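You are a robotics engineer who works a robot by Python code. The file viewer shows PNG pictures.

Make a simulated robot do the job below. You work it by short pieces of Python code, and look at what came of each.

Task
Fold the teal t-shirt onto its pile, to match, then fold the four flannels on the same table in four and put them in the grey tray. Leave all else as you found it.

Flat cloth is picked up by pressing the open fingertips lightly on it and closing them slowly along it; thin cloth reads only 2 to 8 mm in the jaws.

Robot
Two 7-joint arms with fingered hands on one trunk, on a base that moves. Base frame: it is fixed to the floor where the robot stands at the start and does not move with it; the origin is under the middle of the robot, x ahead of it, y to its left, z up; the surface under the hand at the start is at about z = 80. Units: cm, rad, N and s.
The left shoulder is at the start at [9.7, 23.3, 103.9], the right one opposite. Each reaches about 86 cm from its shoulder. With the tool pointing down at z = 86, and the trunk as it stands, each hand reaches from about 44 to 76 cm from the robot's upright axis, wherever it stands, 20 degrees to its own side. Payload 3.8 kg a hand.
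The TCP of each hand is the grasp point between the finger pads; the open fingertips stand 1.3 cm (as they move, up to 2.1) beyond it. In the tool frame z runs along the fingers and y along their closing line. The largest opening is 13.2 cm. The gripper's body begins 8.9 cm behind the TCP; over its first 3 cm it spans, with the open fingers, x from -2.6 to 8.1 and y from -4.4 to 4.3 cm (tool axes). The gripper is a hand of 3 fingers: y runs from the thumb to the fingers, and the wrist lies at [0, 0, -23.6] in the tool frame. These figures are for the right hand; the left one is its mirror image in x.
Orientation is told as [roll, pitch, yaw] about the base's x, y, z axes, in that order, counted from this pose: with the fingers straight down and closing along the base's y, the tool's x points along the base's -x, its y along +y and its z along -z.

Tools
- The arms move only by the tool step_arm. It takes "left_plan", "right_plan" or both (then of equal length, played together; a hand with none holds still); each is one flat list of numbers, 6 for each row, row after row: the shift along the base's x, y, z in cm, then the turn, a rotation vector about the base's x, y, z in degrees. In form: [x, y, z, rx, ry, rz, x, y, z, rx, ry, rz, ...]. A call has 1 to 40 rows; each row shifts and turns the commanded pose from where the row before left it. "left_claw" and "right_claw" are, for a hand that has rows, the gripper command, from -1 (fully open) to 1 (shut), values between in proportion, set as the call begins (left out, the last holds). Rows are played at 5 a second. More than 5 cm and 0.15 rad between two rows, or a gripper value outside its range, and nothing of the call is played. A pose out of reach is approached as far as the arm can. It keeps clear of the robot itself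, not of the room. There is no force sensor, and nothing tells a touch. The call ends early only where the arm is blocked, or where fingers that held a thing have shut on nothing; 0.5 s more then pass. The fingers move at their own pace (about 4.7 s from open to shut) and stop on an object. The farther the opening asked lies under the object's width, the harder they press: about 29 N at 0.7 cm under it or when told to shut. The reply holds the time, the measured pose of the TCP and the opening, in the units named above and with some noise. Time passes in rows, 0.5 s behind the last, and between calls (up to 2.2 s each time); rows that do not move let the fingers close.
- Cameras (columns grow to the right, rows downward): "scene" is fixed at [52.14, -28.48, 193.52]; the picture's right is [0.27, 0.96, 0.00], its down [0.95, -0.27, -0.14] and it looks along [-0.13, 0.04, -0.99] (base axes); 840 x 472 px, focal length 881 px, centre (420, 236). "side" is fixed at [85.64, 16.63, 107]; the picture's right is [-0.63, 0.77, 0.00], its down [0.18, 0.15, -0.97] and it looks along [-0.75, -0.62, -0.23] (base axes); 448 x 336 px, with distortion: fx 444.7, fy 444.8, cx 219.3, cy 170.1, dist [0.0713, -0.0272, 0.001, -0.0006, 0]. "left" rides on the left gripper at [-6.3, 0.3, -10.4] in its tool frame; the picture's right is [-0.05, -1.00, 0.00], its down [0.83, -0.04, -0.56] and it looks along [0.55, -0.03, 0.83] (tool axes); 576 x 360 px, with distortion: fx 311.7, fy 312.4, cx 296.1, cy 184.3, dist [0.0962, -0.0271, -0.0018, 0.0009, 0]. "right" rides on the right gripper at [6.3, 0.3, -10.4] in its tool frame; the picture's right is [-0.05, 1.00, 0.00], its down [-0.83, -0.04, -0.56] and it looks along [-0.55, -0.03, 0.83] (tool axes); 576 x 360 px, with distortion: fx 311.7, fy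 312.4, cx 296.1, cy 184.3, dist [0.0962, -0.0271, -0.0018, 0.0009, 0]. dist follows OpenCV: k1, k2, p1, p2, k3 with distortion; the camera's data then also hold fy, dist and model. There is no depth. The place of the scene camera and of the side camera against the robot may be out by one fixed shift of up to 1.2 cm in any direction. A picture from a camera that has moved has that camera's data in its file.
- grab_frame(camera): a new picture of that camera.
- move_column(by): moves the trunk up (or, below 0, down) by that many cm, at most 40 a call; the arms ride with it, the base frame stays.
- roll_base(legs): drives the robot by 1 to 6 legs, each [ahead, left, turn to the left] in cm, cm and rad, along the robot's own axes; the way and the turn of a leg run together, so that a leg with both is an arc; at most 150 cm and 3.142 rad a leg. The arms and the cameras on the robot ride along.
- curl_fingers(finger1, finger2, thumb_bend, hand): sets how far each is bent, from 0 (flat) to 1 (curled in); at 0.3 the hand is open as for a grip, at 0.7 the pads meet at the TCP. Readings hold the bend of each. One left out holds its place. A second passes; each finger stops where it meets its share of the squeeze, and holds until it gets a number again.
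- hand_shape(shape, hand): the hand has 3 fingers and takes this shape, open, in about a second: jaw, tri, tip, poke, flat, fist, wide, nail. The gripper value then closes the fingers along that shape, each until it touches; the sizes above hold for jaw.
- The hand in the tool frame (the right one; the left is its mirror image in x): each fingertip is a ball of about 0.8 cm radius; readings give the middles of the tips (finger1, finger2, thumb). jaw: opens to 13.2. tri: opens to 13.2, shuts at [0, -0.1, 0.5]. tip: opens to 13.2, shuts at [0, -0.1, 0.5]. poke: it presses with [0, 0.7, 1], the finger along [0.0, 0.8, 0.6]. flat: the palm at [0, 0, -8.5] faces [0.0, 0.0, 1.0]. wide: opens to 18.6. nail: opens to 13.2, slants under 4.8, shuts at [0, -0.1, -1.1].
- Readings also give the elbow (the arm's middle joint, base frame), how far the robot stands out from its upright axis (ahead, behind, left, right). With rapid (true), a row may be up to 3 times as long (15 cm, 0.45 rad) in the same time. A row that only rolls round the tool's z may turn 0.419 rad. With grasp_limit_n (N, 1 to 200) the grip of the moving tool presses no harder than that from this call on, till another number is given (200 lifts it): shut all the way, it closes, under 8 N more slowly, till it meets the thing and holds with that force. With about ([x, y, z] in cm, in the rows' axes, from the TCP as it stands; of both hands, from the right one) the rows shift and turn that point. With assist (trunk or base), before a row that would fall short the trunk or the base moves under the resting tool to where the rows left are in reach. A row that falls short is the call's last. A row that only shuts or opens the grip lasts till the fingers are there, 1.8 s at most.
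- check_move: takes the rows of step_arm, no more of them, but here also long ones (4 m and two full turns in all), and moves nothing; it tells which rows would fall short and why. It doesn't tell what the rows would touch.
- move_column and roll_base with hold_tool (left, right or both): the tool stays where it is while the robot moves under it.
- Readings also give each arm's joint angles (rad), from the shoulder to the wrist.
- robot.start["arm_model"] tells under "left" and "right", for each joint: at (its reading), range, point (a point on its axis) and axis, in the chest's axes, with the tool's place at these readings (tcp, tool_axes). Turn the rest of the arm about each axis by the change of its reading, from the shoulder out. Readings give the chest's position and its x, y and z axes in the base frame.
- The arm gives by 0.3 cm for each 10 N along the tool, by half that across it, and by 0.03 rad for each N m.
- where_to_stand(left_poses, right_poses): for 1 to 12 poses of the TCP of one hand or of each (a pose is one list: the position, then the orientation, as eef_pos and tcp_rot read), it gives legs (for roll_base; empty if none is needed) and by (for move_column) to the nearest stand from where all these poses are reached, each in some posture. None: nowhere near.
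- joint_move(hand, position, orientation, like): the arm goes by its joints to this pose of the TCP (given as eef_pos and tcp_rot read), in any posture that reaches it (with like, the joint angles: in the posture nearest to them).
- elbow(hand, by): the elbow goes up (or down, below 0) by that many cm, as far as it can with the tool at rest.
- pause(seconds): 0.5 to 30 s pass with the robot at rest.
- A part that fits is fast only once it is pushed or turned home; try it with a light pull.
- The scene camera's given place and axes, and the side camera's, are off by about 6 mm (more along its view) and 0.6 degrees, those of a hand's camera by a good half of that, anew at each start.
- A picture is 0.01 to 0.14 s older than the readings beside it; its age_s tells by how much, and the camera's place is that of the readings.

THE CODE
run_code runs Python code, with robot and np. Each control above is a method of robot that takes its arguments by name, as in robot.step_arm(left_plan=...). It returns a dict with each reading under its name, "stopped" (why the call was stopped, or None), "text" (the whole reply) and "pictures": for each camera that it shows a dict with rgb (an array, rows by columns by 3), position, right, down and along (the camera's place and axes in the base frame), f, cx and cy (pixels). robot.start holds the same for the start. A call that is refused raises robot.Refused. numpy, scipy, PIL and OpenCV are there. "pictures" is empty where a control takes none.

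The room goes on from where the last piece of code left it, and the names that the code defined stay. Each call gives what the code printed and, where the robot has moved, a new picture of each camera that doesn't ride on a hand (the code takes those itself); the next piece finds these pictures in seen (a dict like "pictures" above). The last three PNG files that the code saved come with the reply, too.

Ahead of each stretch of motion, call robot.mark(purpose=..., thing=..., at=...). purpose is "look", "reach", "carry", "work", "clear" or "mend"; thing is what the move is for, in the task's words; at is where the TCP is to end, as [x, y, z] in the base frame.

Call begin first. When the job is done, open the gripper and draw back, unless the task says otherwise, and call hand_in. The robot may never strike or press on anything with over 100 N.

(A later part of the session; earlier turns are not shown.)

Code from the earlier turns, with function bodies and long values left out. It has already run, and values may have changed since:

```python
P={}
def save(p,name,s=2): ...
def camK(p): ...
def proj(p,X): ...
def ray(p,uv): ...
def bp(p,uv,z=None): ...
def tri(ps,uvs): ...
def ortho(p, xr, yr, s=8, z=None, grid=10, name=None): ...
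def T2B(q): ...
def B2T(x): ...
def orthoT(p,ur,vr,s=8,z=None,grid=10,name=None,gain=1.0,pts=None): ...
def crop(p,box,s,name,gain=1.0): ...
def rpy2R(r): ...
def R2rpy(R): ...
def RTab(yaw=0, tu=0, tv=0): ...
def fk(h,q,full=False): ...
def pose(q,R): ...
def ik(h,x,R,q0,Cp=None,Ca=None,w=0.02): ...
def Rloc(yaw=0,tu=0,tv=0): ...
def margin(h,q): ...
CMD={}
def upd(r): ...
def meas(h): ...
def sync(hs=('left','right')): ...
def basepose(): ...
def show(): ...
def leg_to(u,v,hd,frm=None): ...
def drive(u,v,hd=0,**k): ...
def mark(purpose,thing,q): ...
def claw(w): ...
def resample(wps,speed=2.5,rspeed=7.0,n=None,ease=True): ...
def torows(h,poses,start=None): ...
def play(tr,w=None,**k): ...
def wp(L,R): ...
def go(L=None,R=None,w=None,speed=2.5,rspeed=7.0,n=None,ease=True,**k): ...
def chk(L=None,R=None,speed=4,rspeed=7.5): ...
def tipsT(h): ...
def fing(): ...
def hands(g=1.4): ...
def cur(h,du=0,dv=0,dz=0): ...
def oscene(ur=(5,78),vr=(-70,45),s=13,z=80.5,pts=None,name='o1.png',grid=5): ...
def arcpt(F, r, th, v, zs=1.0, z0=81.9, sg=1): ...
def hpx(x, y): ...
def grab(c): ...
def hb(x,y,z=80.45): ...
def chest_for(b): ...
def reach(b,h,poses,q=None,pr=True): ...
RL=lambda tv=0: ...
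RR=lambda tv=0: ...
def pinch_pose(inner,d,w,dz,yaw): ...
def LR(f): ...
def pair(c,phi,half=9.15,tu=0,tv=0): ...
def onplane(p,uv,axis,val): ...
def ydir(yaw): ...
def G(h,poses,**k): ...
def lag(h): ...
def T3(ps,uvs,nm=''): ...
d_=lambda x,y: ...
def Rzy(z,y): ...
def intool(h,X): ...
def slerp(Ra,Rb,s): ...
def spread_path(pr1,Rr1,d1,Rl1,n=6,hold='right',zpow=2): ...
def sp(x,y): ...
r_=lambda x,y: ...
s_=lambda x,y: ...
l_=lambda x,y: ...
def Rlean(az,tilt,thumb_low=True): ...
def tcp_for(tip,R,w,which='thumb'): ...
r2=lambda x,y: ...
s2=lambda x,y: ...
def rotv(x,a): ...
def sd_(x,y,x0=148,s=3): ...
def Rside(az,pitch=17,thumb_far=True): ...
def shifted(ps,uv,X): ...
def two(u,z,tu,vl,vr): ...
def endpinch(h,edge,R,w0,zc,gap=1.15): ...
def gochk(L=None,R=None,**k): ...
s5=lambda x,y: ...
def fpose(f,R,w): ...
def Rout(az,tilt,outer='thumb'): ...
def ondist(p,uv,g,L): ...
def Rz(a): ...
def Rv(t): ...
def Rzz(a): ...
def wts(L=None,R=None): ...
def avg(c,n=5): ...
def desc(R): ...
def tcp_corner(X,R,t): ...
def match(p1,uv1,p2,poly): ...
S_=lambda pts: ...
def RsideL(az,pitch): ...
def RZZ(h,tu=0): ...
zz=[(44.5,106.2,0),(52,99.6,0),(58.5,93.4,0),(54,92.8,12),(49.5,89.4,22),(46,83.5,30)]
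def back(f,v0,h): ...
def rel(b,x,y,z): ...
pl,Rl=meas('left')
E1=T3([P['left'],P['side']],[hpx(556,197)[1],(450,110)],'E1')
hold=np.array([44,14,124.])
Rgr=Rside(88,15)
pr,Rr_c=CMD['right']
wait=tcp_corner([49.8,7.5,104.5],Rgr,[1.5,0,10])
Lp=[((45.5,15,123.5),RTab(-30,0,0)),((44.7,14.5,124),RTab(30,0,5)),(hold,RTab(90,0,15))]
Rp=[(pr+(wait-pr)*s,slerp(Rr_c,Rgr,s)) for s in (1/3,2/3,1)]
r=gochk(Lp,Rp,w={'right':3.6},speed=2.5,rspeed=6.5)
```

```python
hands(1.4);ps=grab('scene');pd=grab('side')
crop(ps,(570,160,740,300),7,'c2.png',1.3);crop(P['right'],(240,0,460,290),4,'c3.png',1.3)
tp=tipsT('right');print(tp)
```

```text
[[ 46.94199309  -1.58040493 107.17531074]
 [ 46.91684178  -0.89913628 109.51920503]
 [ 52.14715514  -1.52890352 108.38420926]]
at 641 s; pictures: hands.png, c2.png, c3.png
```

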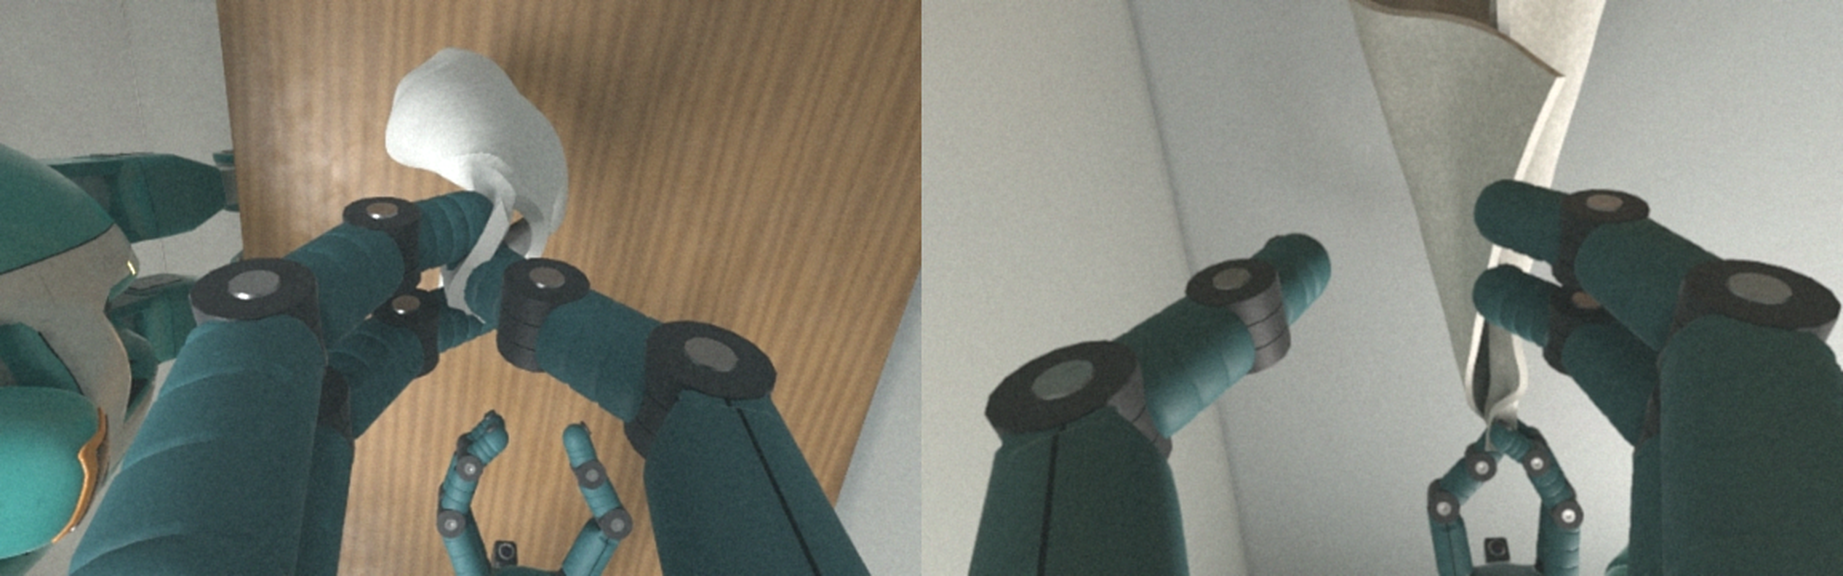

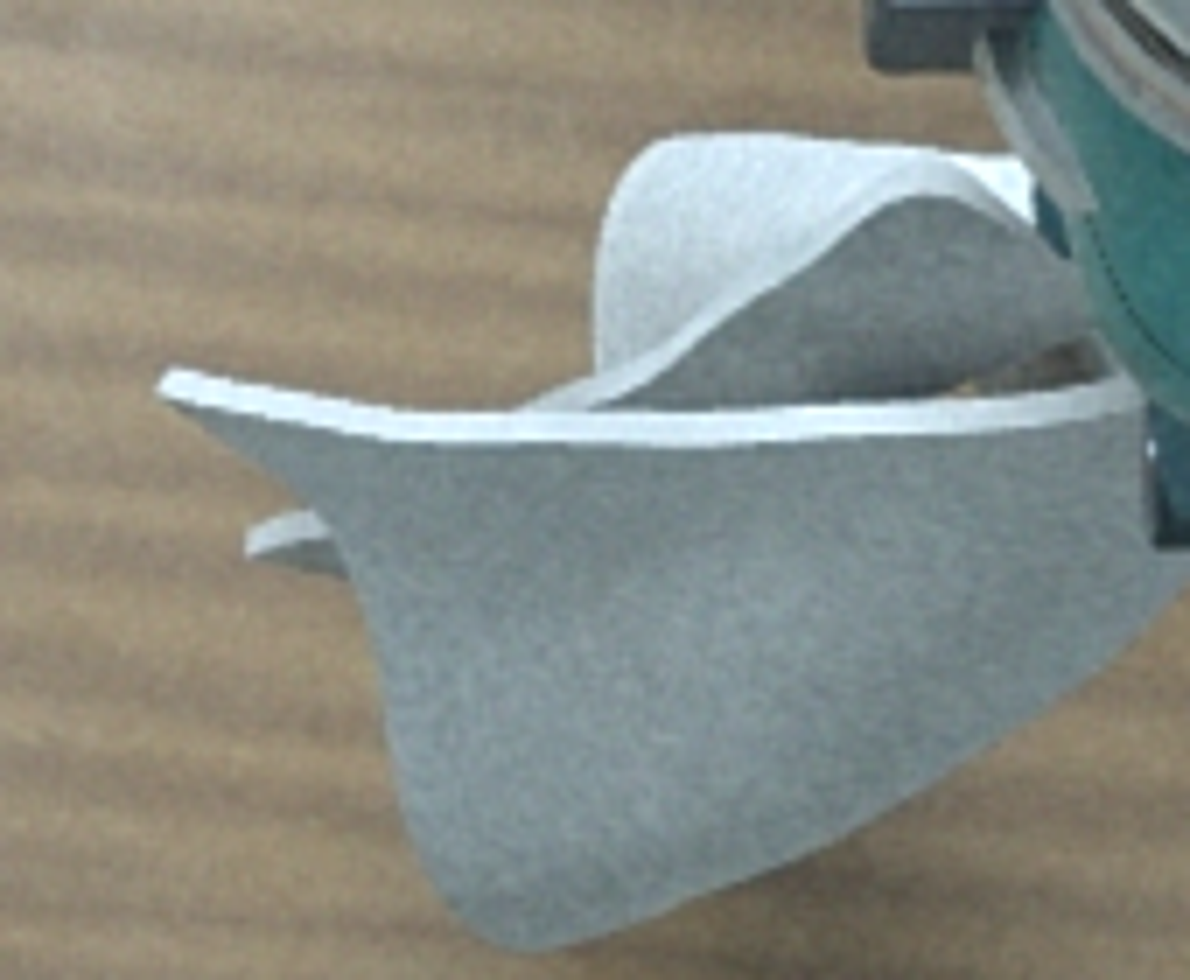

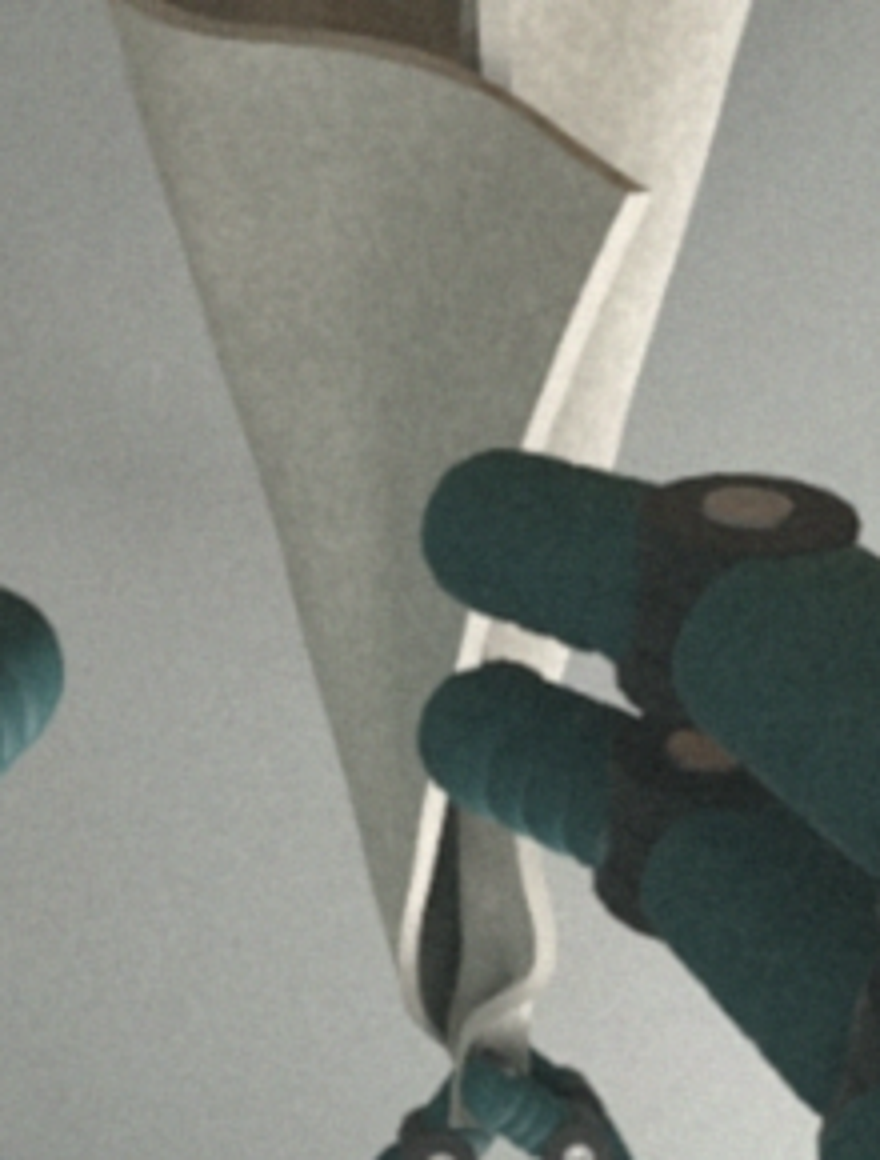

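```python
ps2=shifted(ps,(480+166/3.3,120+549/3.3),tp[2]);pr_=dict(P['right'])
Sc=lambda pts:[(570+x/7,160+y/7) for x,y in pts]
Rc=lambda x,y:(240+x/4,y/4)
E1=T3([ps2,pr_],[Sc([(166,380)])[0],Rc(637,188)],'E1');print(intool('right',E1))
top=Sc([(166,380),(300,410),(420,425),(560,428),(700,430),(900,415),(1130,392)])
low=Sc([(166,385),(250,455),(330,520),(365,600),(385,720),(410,840),(470,925)])
e2=Sc([(248,545),(310,520),(520,415),(600,392),(700,330),(800,255),(920,175)])
for q in [(600,260),(565,340),(537,430)]:
    e,X,m=match(pr_,Rc(*q),ps2,top);print('top',q,round(e,2),(X-E1).round(1))
for q in [(570,138),(500,90),(400,52)]:
    e,X,m=match(pr_,Rc(*q),ps2,low);print('low',q,round(e,2),(X-E1).round(1))
for q in [(470,5),(495,65)]:
    e,X,m=match(pr_,Rc(*q),ps2,e2);print('e2',q,round(e,2),(X-E1).round(1))
```

```text
shift [ 0.97 -0.81 -0.18]
E1 [ 44.1   5.3 103.9] [0.07 0.07]
[2.6 5.7 7.8]
top (600, 260) 0.0 [0.3 0.9 0.8]
top (565, 340) 0.02 [0.6 1.6 1.9]
top (537, 430) 0.01 [0.9 1.9 3.2]
low (570, 138) 0.01 [ 0.7  1.2 -0.8]
low (500, 90) 0.0 [ 1.5  2.6 -1.6]
low (400, 52) 0.05 [ 2.9  3.5 -2.3]
e2 (470, 5) 0.15 [ 2.   1.8 -2.6]
e2 (495, 65) 0.0 [ 1.6  2.6 -1.9]
at 641 s; pictures: none, as the robot has not moved
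```

```python
Rgr=Rside(70,15)
pad=E1+1.95*np.array([0.45,0.87,0.2])
tg=tcp_corner(pad,Rgr,[0,0.3,0.5]);print(tg,(Rgr.T@T2B(E1-tg)).round(1))
zt=B2T(Rgr[:,2])
r=gochk(R=[(tg-zt*4.5,Rgr),(tg,Rgr)],speed=1.5,rspeed=5)
show()
crop(grab('scene'),(540,150,740,300),6,'c2.png',1.3);crop(grab('right'),(150,0,450,290),3.5,'c3.png',1.3)
```

```text
[ 45.06039361   6.42693342 104.46586806] [ 0.9  0.5 -1.2]
every row is in reach
right fingertips at the last pose, as now bent (base frame): [[42.9, -6.6, 103.1], [43.3, -6.1, 105.5], [47.1, -9.7, 104.3]]
left [ 44.02  13.9  124.01] cmd [ 44.  14. 124.] z [-0.    0.26 -0.97] y [-1.  0.  0.] w 0.0 q [ 2.66  0.91 -2.05  1.47 -0.85  1.74  0.78]
right [ 45.14   6.39 104.41] cmd [ 45.06   6.43 104.47] z [ 0.33  0.91 -0.25] y [-0.94  0.34  0.  ] w 3.6 q [ 1.69  0.95 -1.66  2.1  -0.41 -0.31  0.43]
base [ 0.6 -4.2  1.1] t 644.5 chest [-1.39, -3.86, 117.35]
at 645 s; pictures: scene, side, c2.png, c3.png
```

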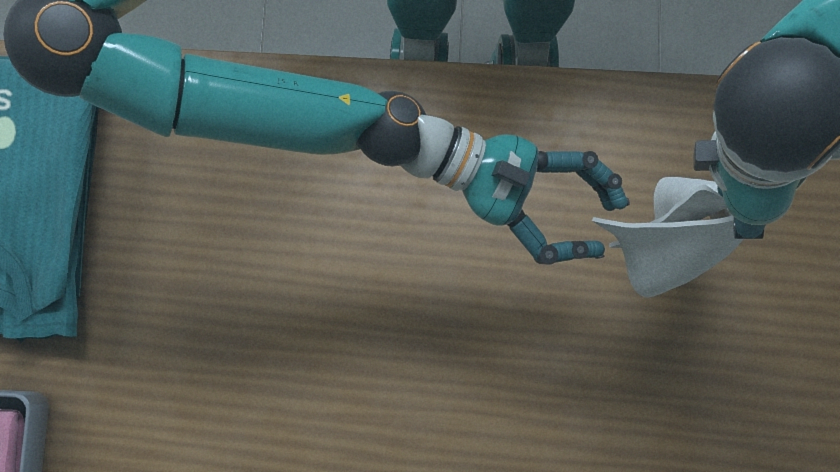

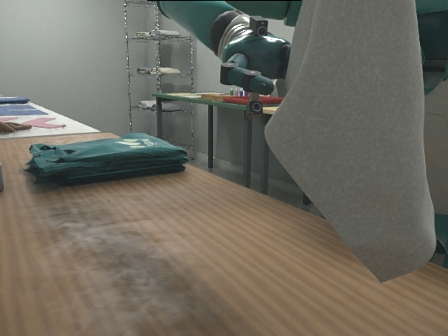

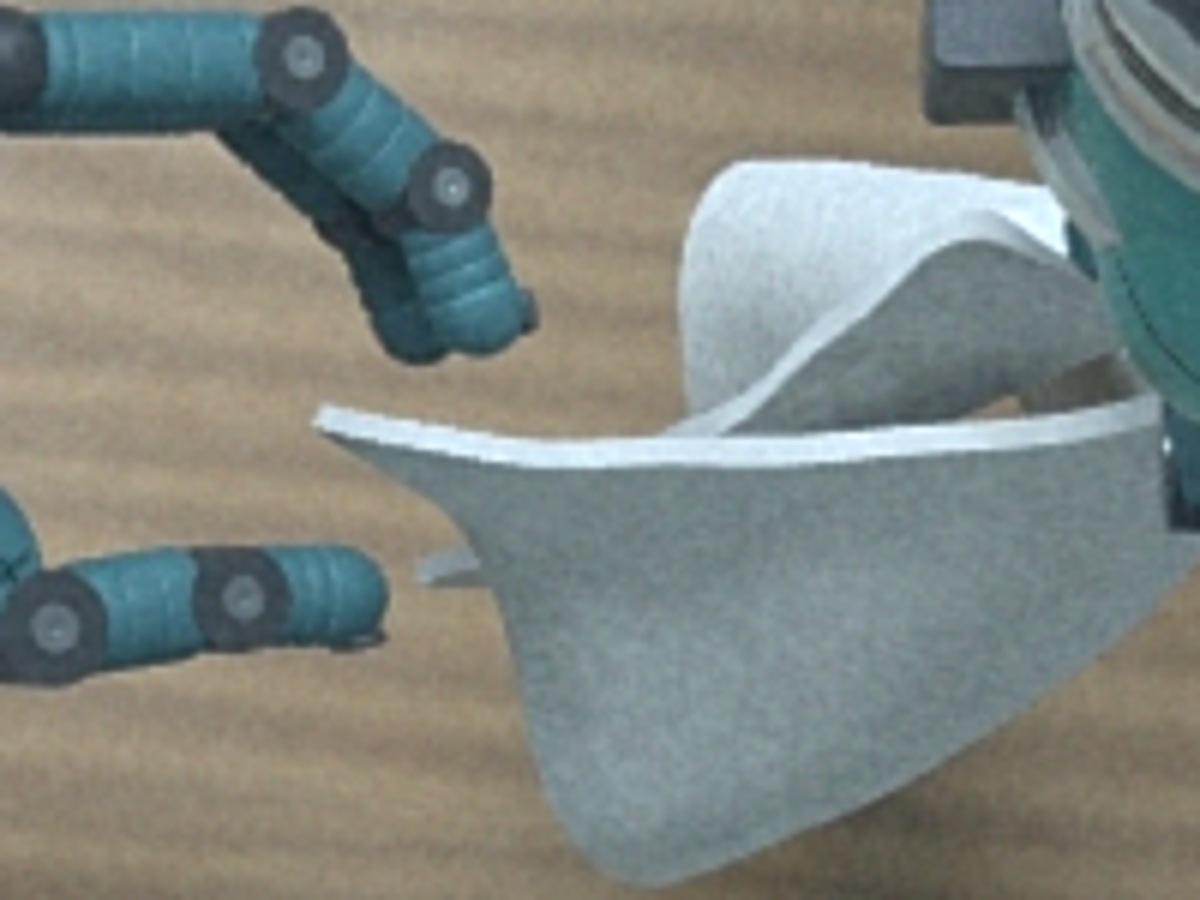

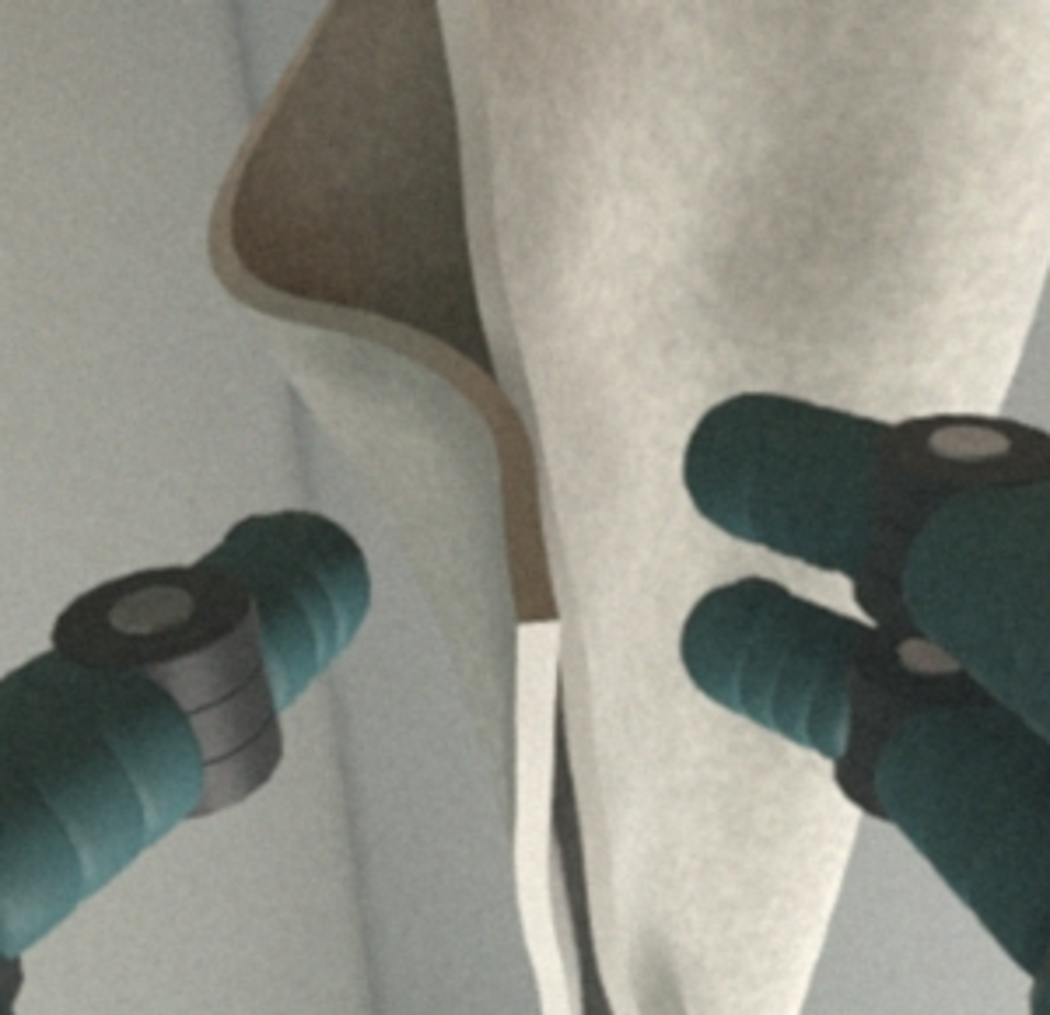

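```python
Rn=lambda pts:[(150+x/3.5,y/3.5) for x,y in pts]
poly=Rn([(462,0),(470,120),(482,230),(508,330),(540,470),(568,640),(590,830),(605,1000)])
for q in [(470,5),(480,40),(497,70)]:
    e,X,m=match(pr_,Rc(*q),P['right'],poly);print(q,round(e,2),intool('right',X))
X=T3([pr_,P['right']],[Rc(637,188),Rn([(538,622)])[0]],'E1');print(intool('right',X))
tp=tipsT('right');ps3=shifted(P['scene'],(540+338/6,150+592/6),tp[2])
Sn=lambda pts:[(540+x/6,150+y/6) for x,y in pts]
X=T3([ps3,P['right']],[Sn([(320,418)])[0],Rn([(538,622)])[0]],'E1');print(intool('right',X))
for q in [(470,120),(508,330),(540,470),(568,640),(590,830)]:
    e,X,m=match(P['right'],Rn([q])[0],ps3,Sn([(420,572),(470,558),(680,437),(740,412),(850,320),(950,235)]));print(q,round(e,2),intool('right',X))
```

```text
(470, 5) 0.0 [2.6 0.  3.2]
(480, 40) 0.01 [2.2 0.1 2.9]
(497, 70) 0.05 [1.8 0.2 2.4]
E1 [ 44.2   4.8 104.1] [0.11 0.11]
[ 0.8  0.3 -1.7]
shift [ 1.08 -0.46 -0.24]
E1 [ 44.6   5.6 104.4] [0.17 0.17]
[ 0.3  0.2 -0.9]
(470, 120) 0.01 [ 4.1 -0.2  4.2]
(508, 330) 0.08 [1.7 0.1 3.8]
(540, 470) 0.1 [-0.2  0.4  3.5]
(568, 640) 0.06 [-2.7  0.8  3.1]
(590, 830) 0.02 [-6.   1.   2.5]
at 645 s; pictures: none, as the robot has not moved
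```

```python
r=go(R=[(cur('right'),None)],w=0,n=7,ease=False)
show();crop(grab('right'),(150,0,450,290),3,'c3.png',1.3)
def RZW(h,tu=0):
    return Rv(tu)@(RTab(90,0,20) if h=='right' else RTab(-90,0,0))
vr,vl=-23.6,-0.4
Lp,Rp=spread_path((41,vl,109.5),RZW('left'),(0,vr-vl,0),RZW('right'),hold='left',zpow=1.5)
n=len(Lp)
Lp=[(p,RTab(90-180*min(1,((i+1)/n)**0.8),0,15*(1-(i+1)/n))) for i,(p,_) in enumerate(Lp)]
for a,b_ in zip(Lp,Rp): print(a[0].round(1),b_[0].round(1),round(np.linalg.norm(a[0]-b_[0]),1))
r=chk(Lp+[((u,vl,z),RZW('left',t)) for u,z,t in zz],Rp+[((u,vr,z),RZW('right',t)) for u,z,t in zz],speed=6,rspeed=14)
```

```text
left [ 44.01  13.91 124.01] cmd [ 44.  14. 124.] z [-0.    0.26 -0.97] y [-1. -0.  0.] w 0.0 q [ 2.66  0.91 -2.05  1.47 -0.85  1.74  0.78]
right [ 45.13   6.39 104.41] cmd [ 45.06   6.43 104.47] z [ 0.33  0.91 -0.25] y [-0.94  0.34  0.  ] w 0.0 q [ 1.69  0.95 -1.66  2.1  -0.41 -0.31  0.43]
base [ 0.6 -4.2  1.1] t 648.2 chest [-1.39, -3.86, 117.35]
[ 43.5  11.6 123. ] [ 44.5   0.3 105.4] 20.9
[ 43.    9.2 121.2] [ 43.8  -5.4 106.1] 21.0
[ 42.5   6.8 118.9] [ 43.2 -10.8 106.9] 21.3
[ 42.    4.4 116.1] [ 42.5 -15.6 107.6] 21.8
[ 41.5   2.  113. ] [ 41.7 -20.  108.5] 22.4
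[ 41.   -0.4 109.5] [ 41.  -23.6 109.5] 23.2
every row is in reach
left fingertips at the last pose, as now bent (base frame): [[43.7, -16.5, 83.5], [44.1, -14.1, 83.2], [43.6, -15.2, 83.5]]
right fingertips at the last pose, as now bent (base frame): [[35.8, -38.0, 82.4], [36.3, -35.8, 83.2], [37.2, -37.3, 83.6]]
at 648 s; pictures: scene, side, c3.png
```

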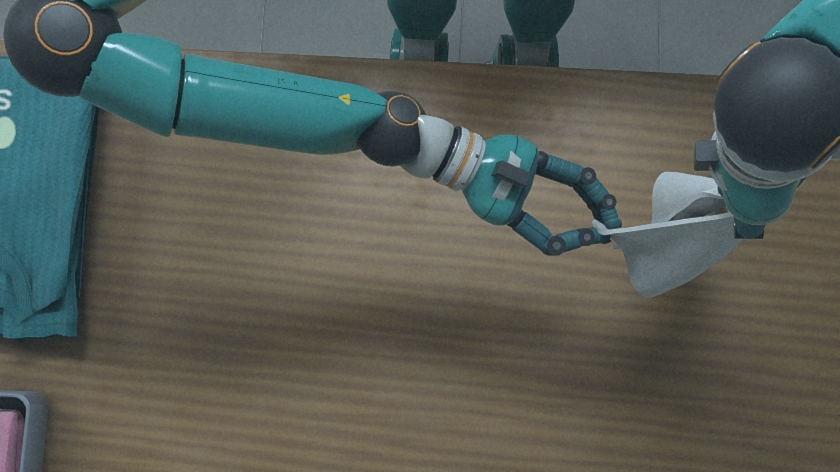

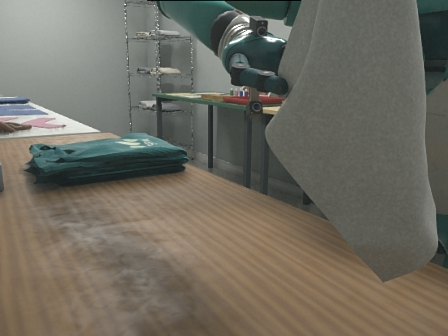

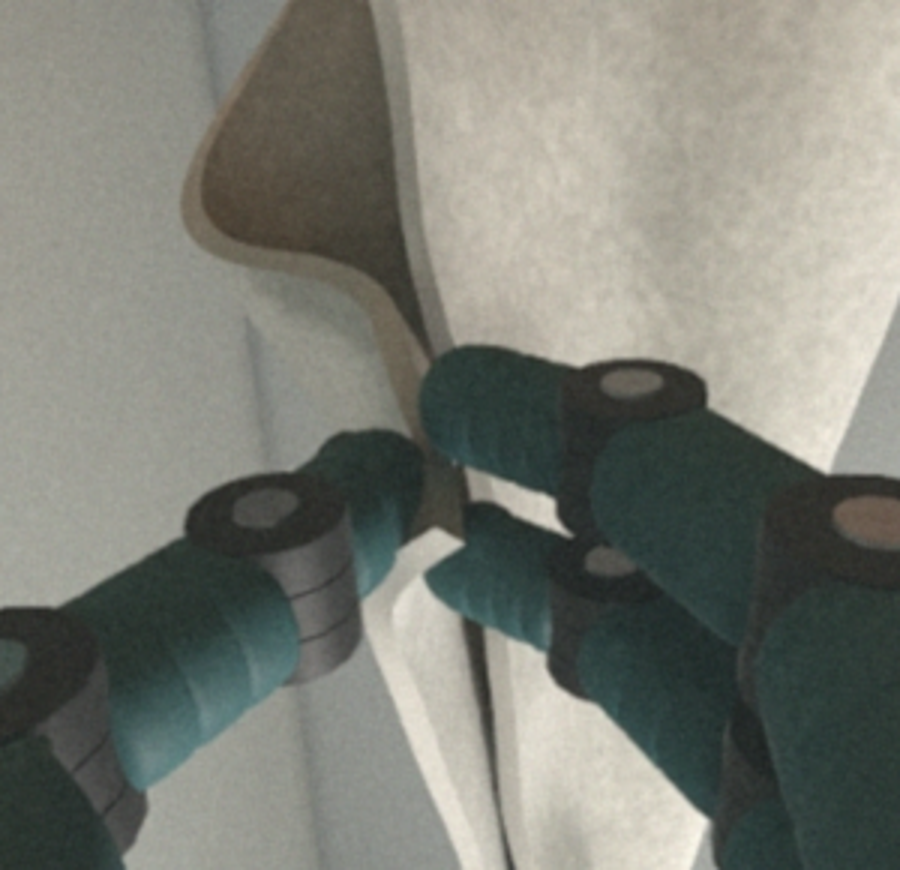

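```python
mark('work','white flannel: spread and fold in half',[41,-12,109.5])
bump=[0.5,1,1.5,1.5,1,0]
Lp2=[(p+[0,0,d],R_) for (p,R_),d in zip(Lp,bump)];Rp2=[(p+[0,0,d],R_) for (p,R_),d in zip(Rp,bump)]
r=gochk(Lp2,Rp2,speed=2.0,rspeed=7.5)
show();hands(1.4);crop(grab('side'),(100,0,448,336),3,'c.png',1.6);oscene(ur=(20,70),vr=(-45,15),s=18,z=100)
```

```text
every row is in reach
left fingertips at the last pose, as now bent (base frame): [[38.9, -14.9, 109.1], [39.2, -12.5, 109.1], [38.8, -13.6, 109.4]]
right fingertips at the last pose, as now bent (base frame): [[30.6, -36.2, 108.5], [31.5, -34.1, 109.3], [32.3, -35.6, 109.0]]
left [ 40.96  -0.48 109.59] cmd [ 41.   -0.4 109.5] z [-0. -0. -1.] y [ 1.  0. -0.] w 0.0 q [ 2.11  0.82 -1.44  1.75 -1.13  1.51 -1.8 ]
right [ 41.04 -23.59 109.48] cmd [ 41.  -23.6 109.5] z [ 0.    0.35 -0.94] y [-1.  0. -0.] w 0.0 q [ 2.45  1.46 -2.12  1.99 -0.81  1.11  0.72]
base [ 0.6 -4.2  1.1] t 654.3 chest [-1.45, -3.84, 117.4]
at 656 s; pictures: scene, side, hands.png, c.png, o1.png
```

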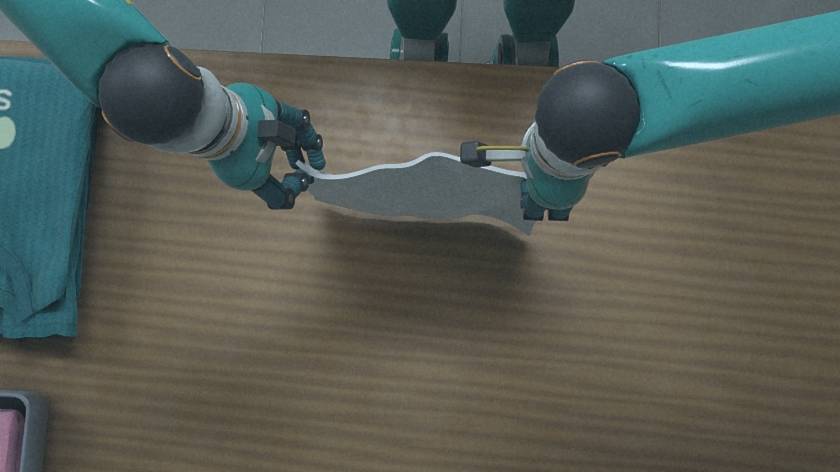

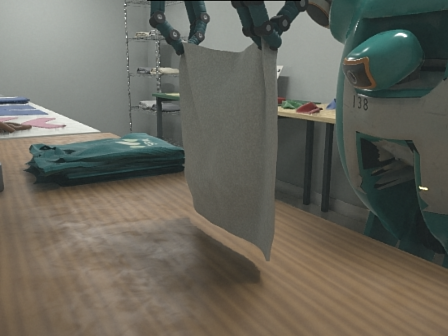

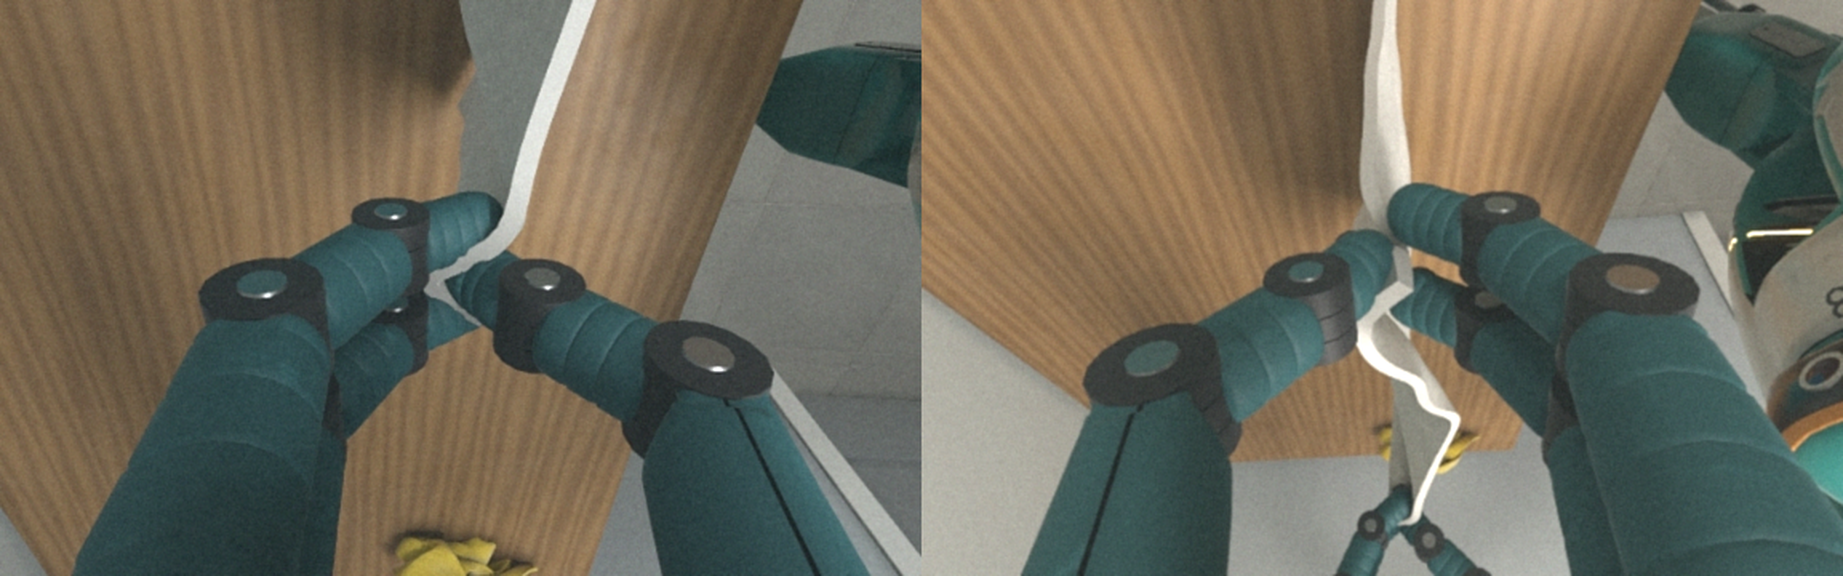

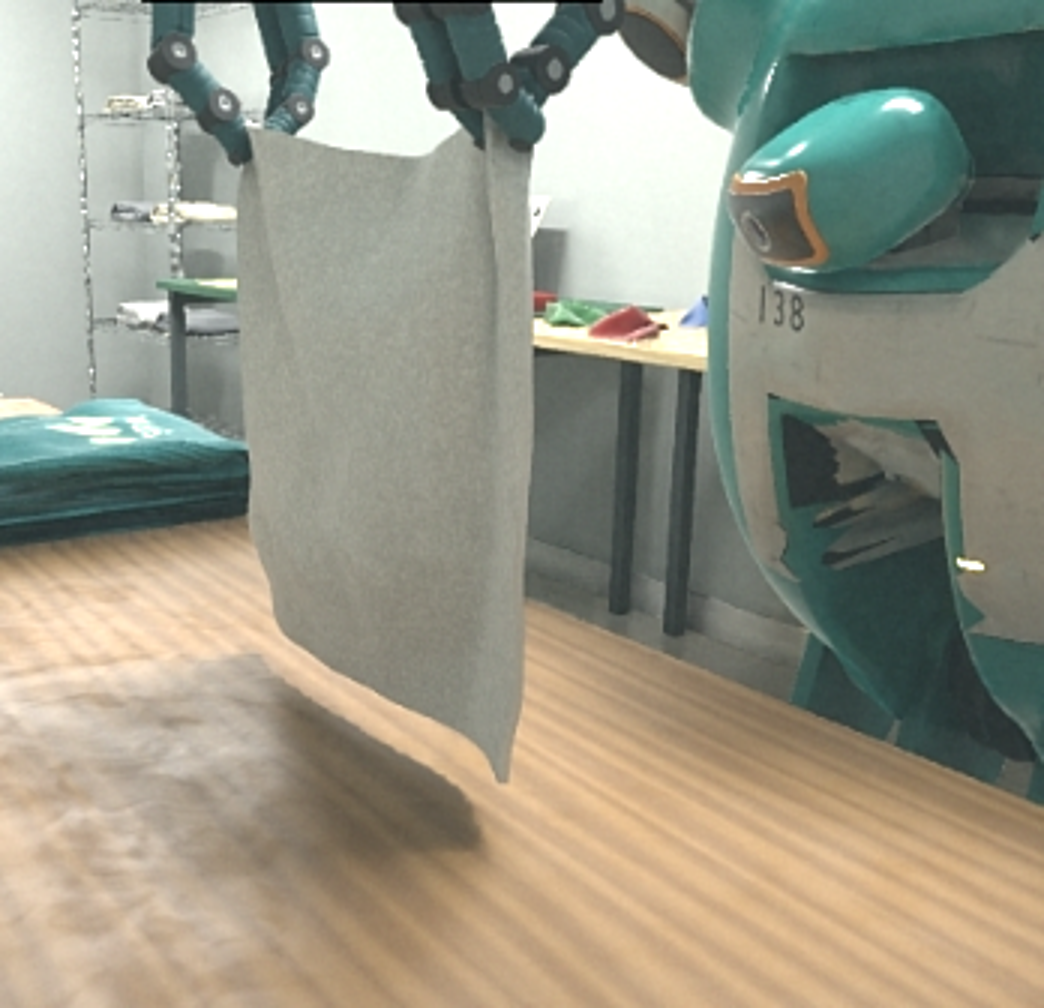

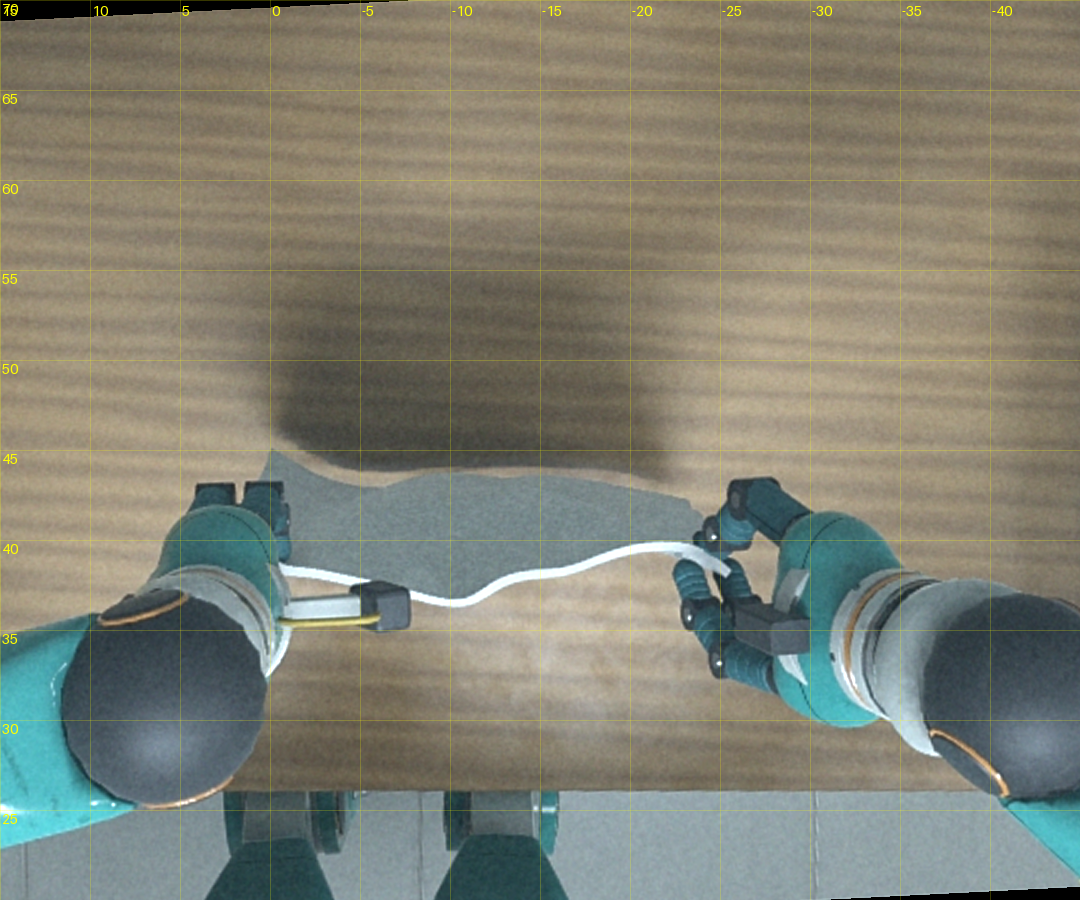

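```python
ps,pd=grab('scene'),grab('side')
crop(ps,(290,130,570,260),4.5,'c2.png',1.5);crop(pd,(160,170,300,290),8,'c.png',1.7)
for nm,uv,u in (('L',(267.7,260.7),42.7),('mid',(235,233),40.7),('R',(194,210),40),('R2',(185,183),39)):
    print(nm,onplane(pd,uv,0,u))
T3([ps,pd],[(530,235),(267.7,260.7)],'L')
```

```text
L [42.7  1.7 82.7]
mid [40.7 -8.7 82.6]
R [ 40.  -22.7  82.1]
R2 [ 39.  -27.9  85.7]
L [42.6  2.  82.9] [0.26 0.26]
at 657 s; pictures: c2.png, c.png
```

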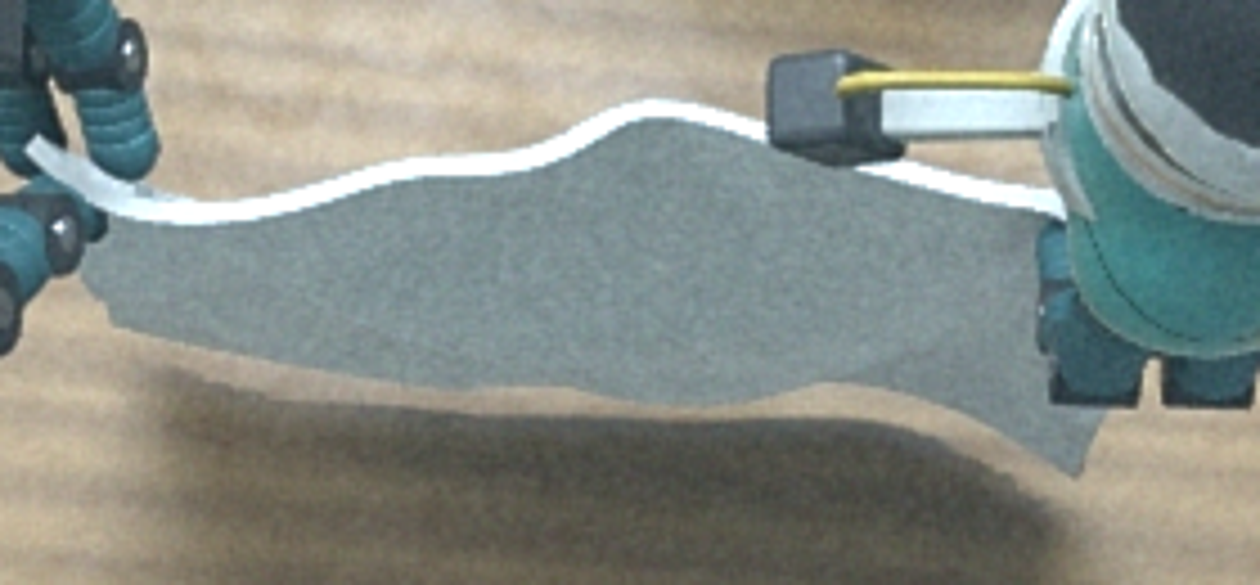

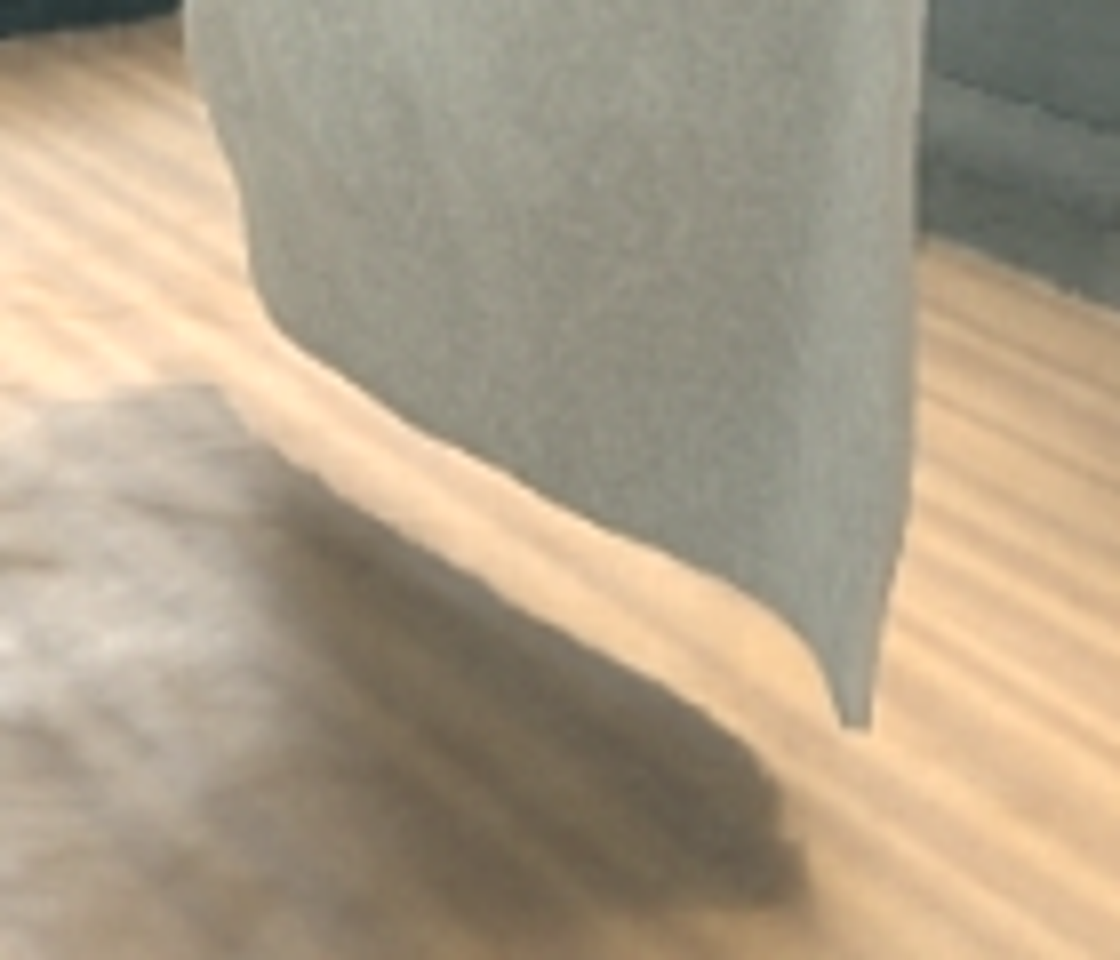

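```python
vr,vl=-24.0,0.0
z1=[(41.4,108.0),(44,107.0),(48,105.6)]
r=gochk([((u,vl,z),RZW('left')) for u,z in z1],[((u,vr,z),RZW('right')) for u,z in z1],speed=1.2)
show();hands(1.4);crop(grab('side'),(120,0,330,320),3,'c.png',1.6);crop(grab('scene'),(270,130,600,300),4,'c2.png',1.5)
```

```text
every row is in reach
left fingertips at the last pose, as now bent (base frame): [[45.4, -16.7, 105.2], [46.2, -14.4, 105.1], [45.6, -15.5, 105.6]]
right fingertips at the last pose, as now bent (base frame): [[37.1, -38.8, 104.5], [38.0, -36.8, 105.4], [38.7, -38.3, 105.2]]
left [ 4.7930e+01 -2.0000e-02  1.0563e+02] cmd [ 48.    0.  105.6] z [-0. -0. -1.] y [ 1.  0. -0.] w 0.0 q [ 2.02  0.73 -1.5   1.51 -1.21  1.5  -1.99]
right [ 48.05 -23.92 105.55] cmd [ 48.  -24.  105.6] z [ 0.01  0.34 -0.94] y [-1.  0. -0.] w 0.0 q [ 2.25  1.3  -2.08  1.74 -0.78  1.06  0.56]
base [ 0.6 -4.2  1.1] t 659.1 chest [-1.46, -3.84, 117.42]
at 660 s; pictures: scene, side, hands.png, c.png, c2.png
```

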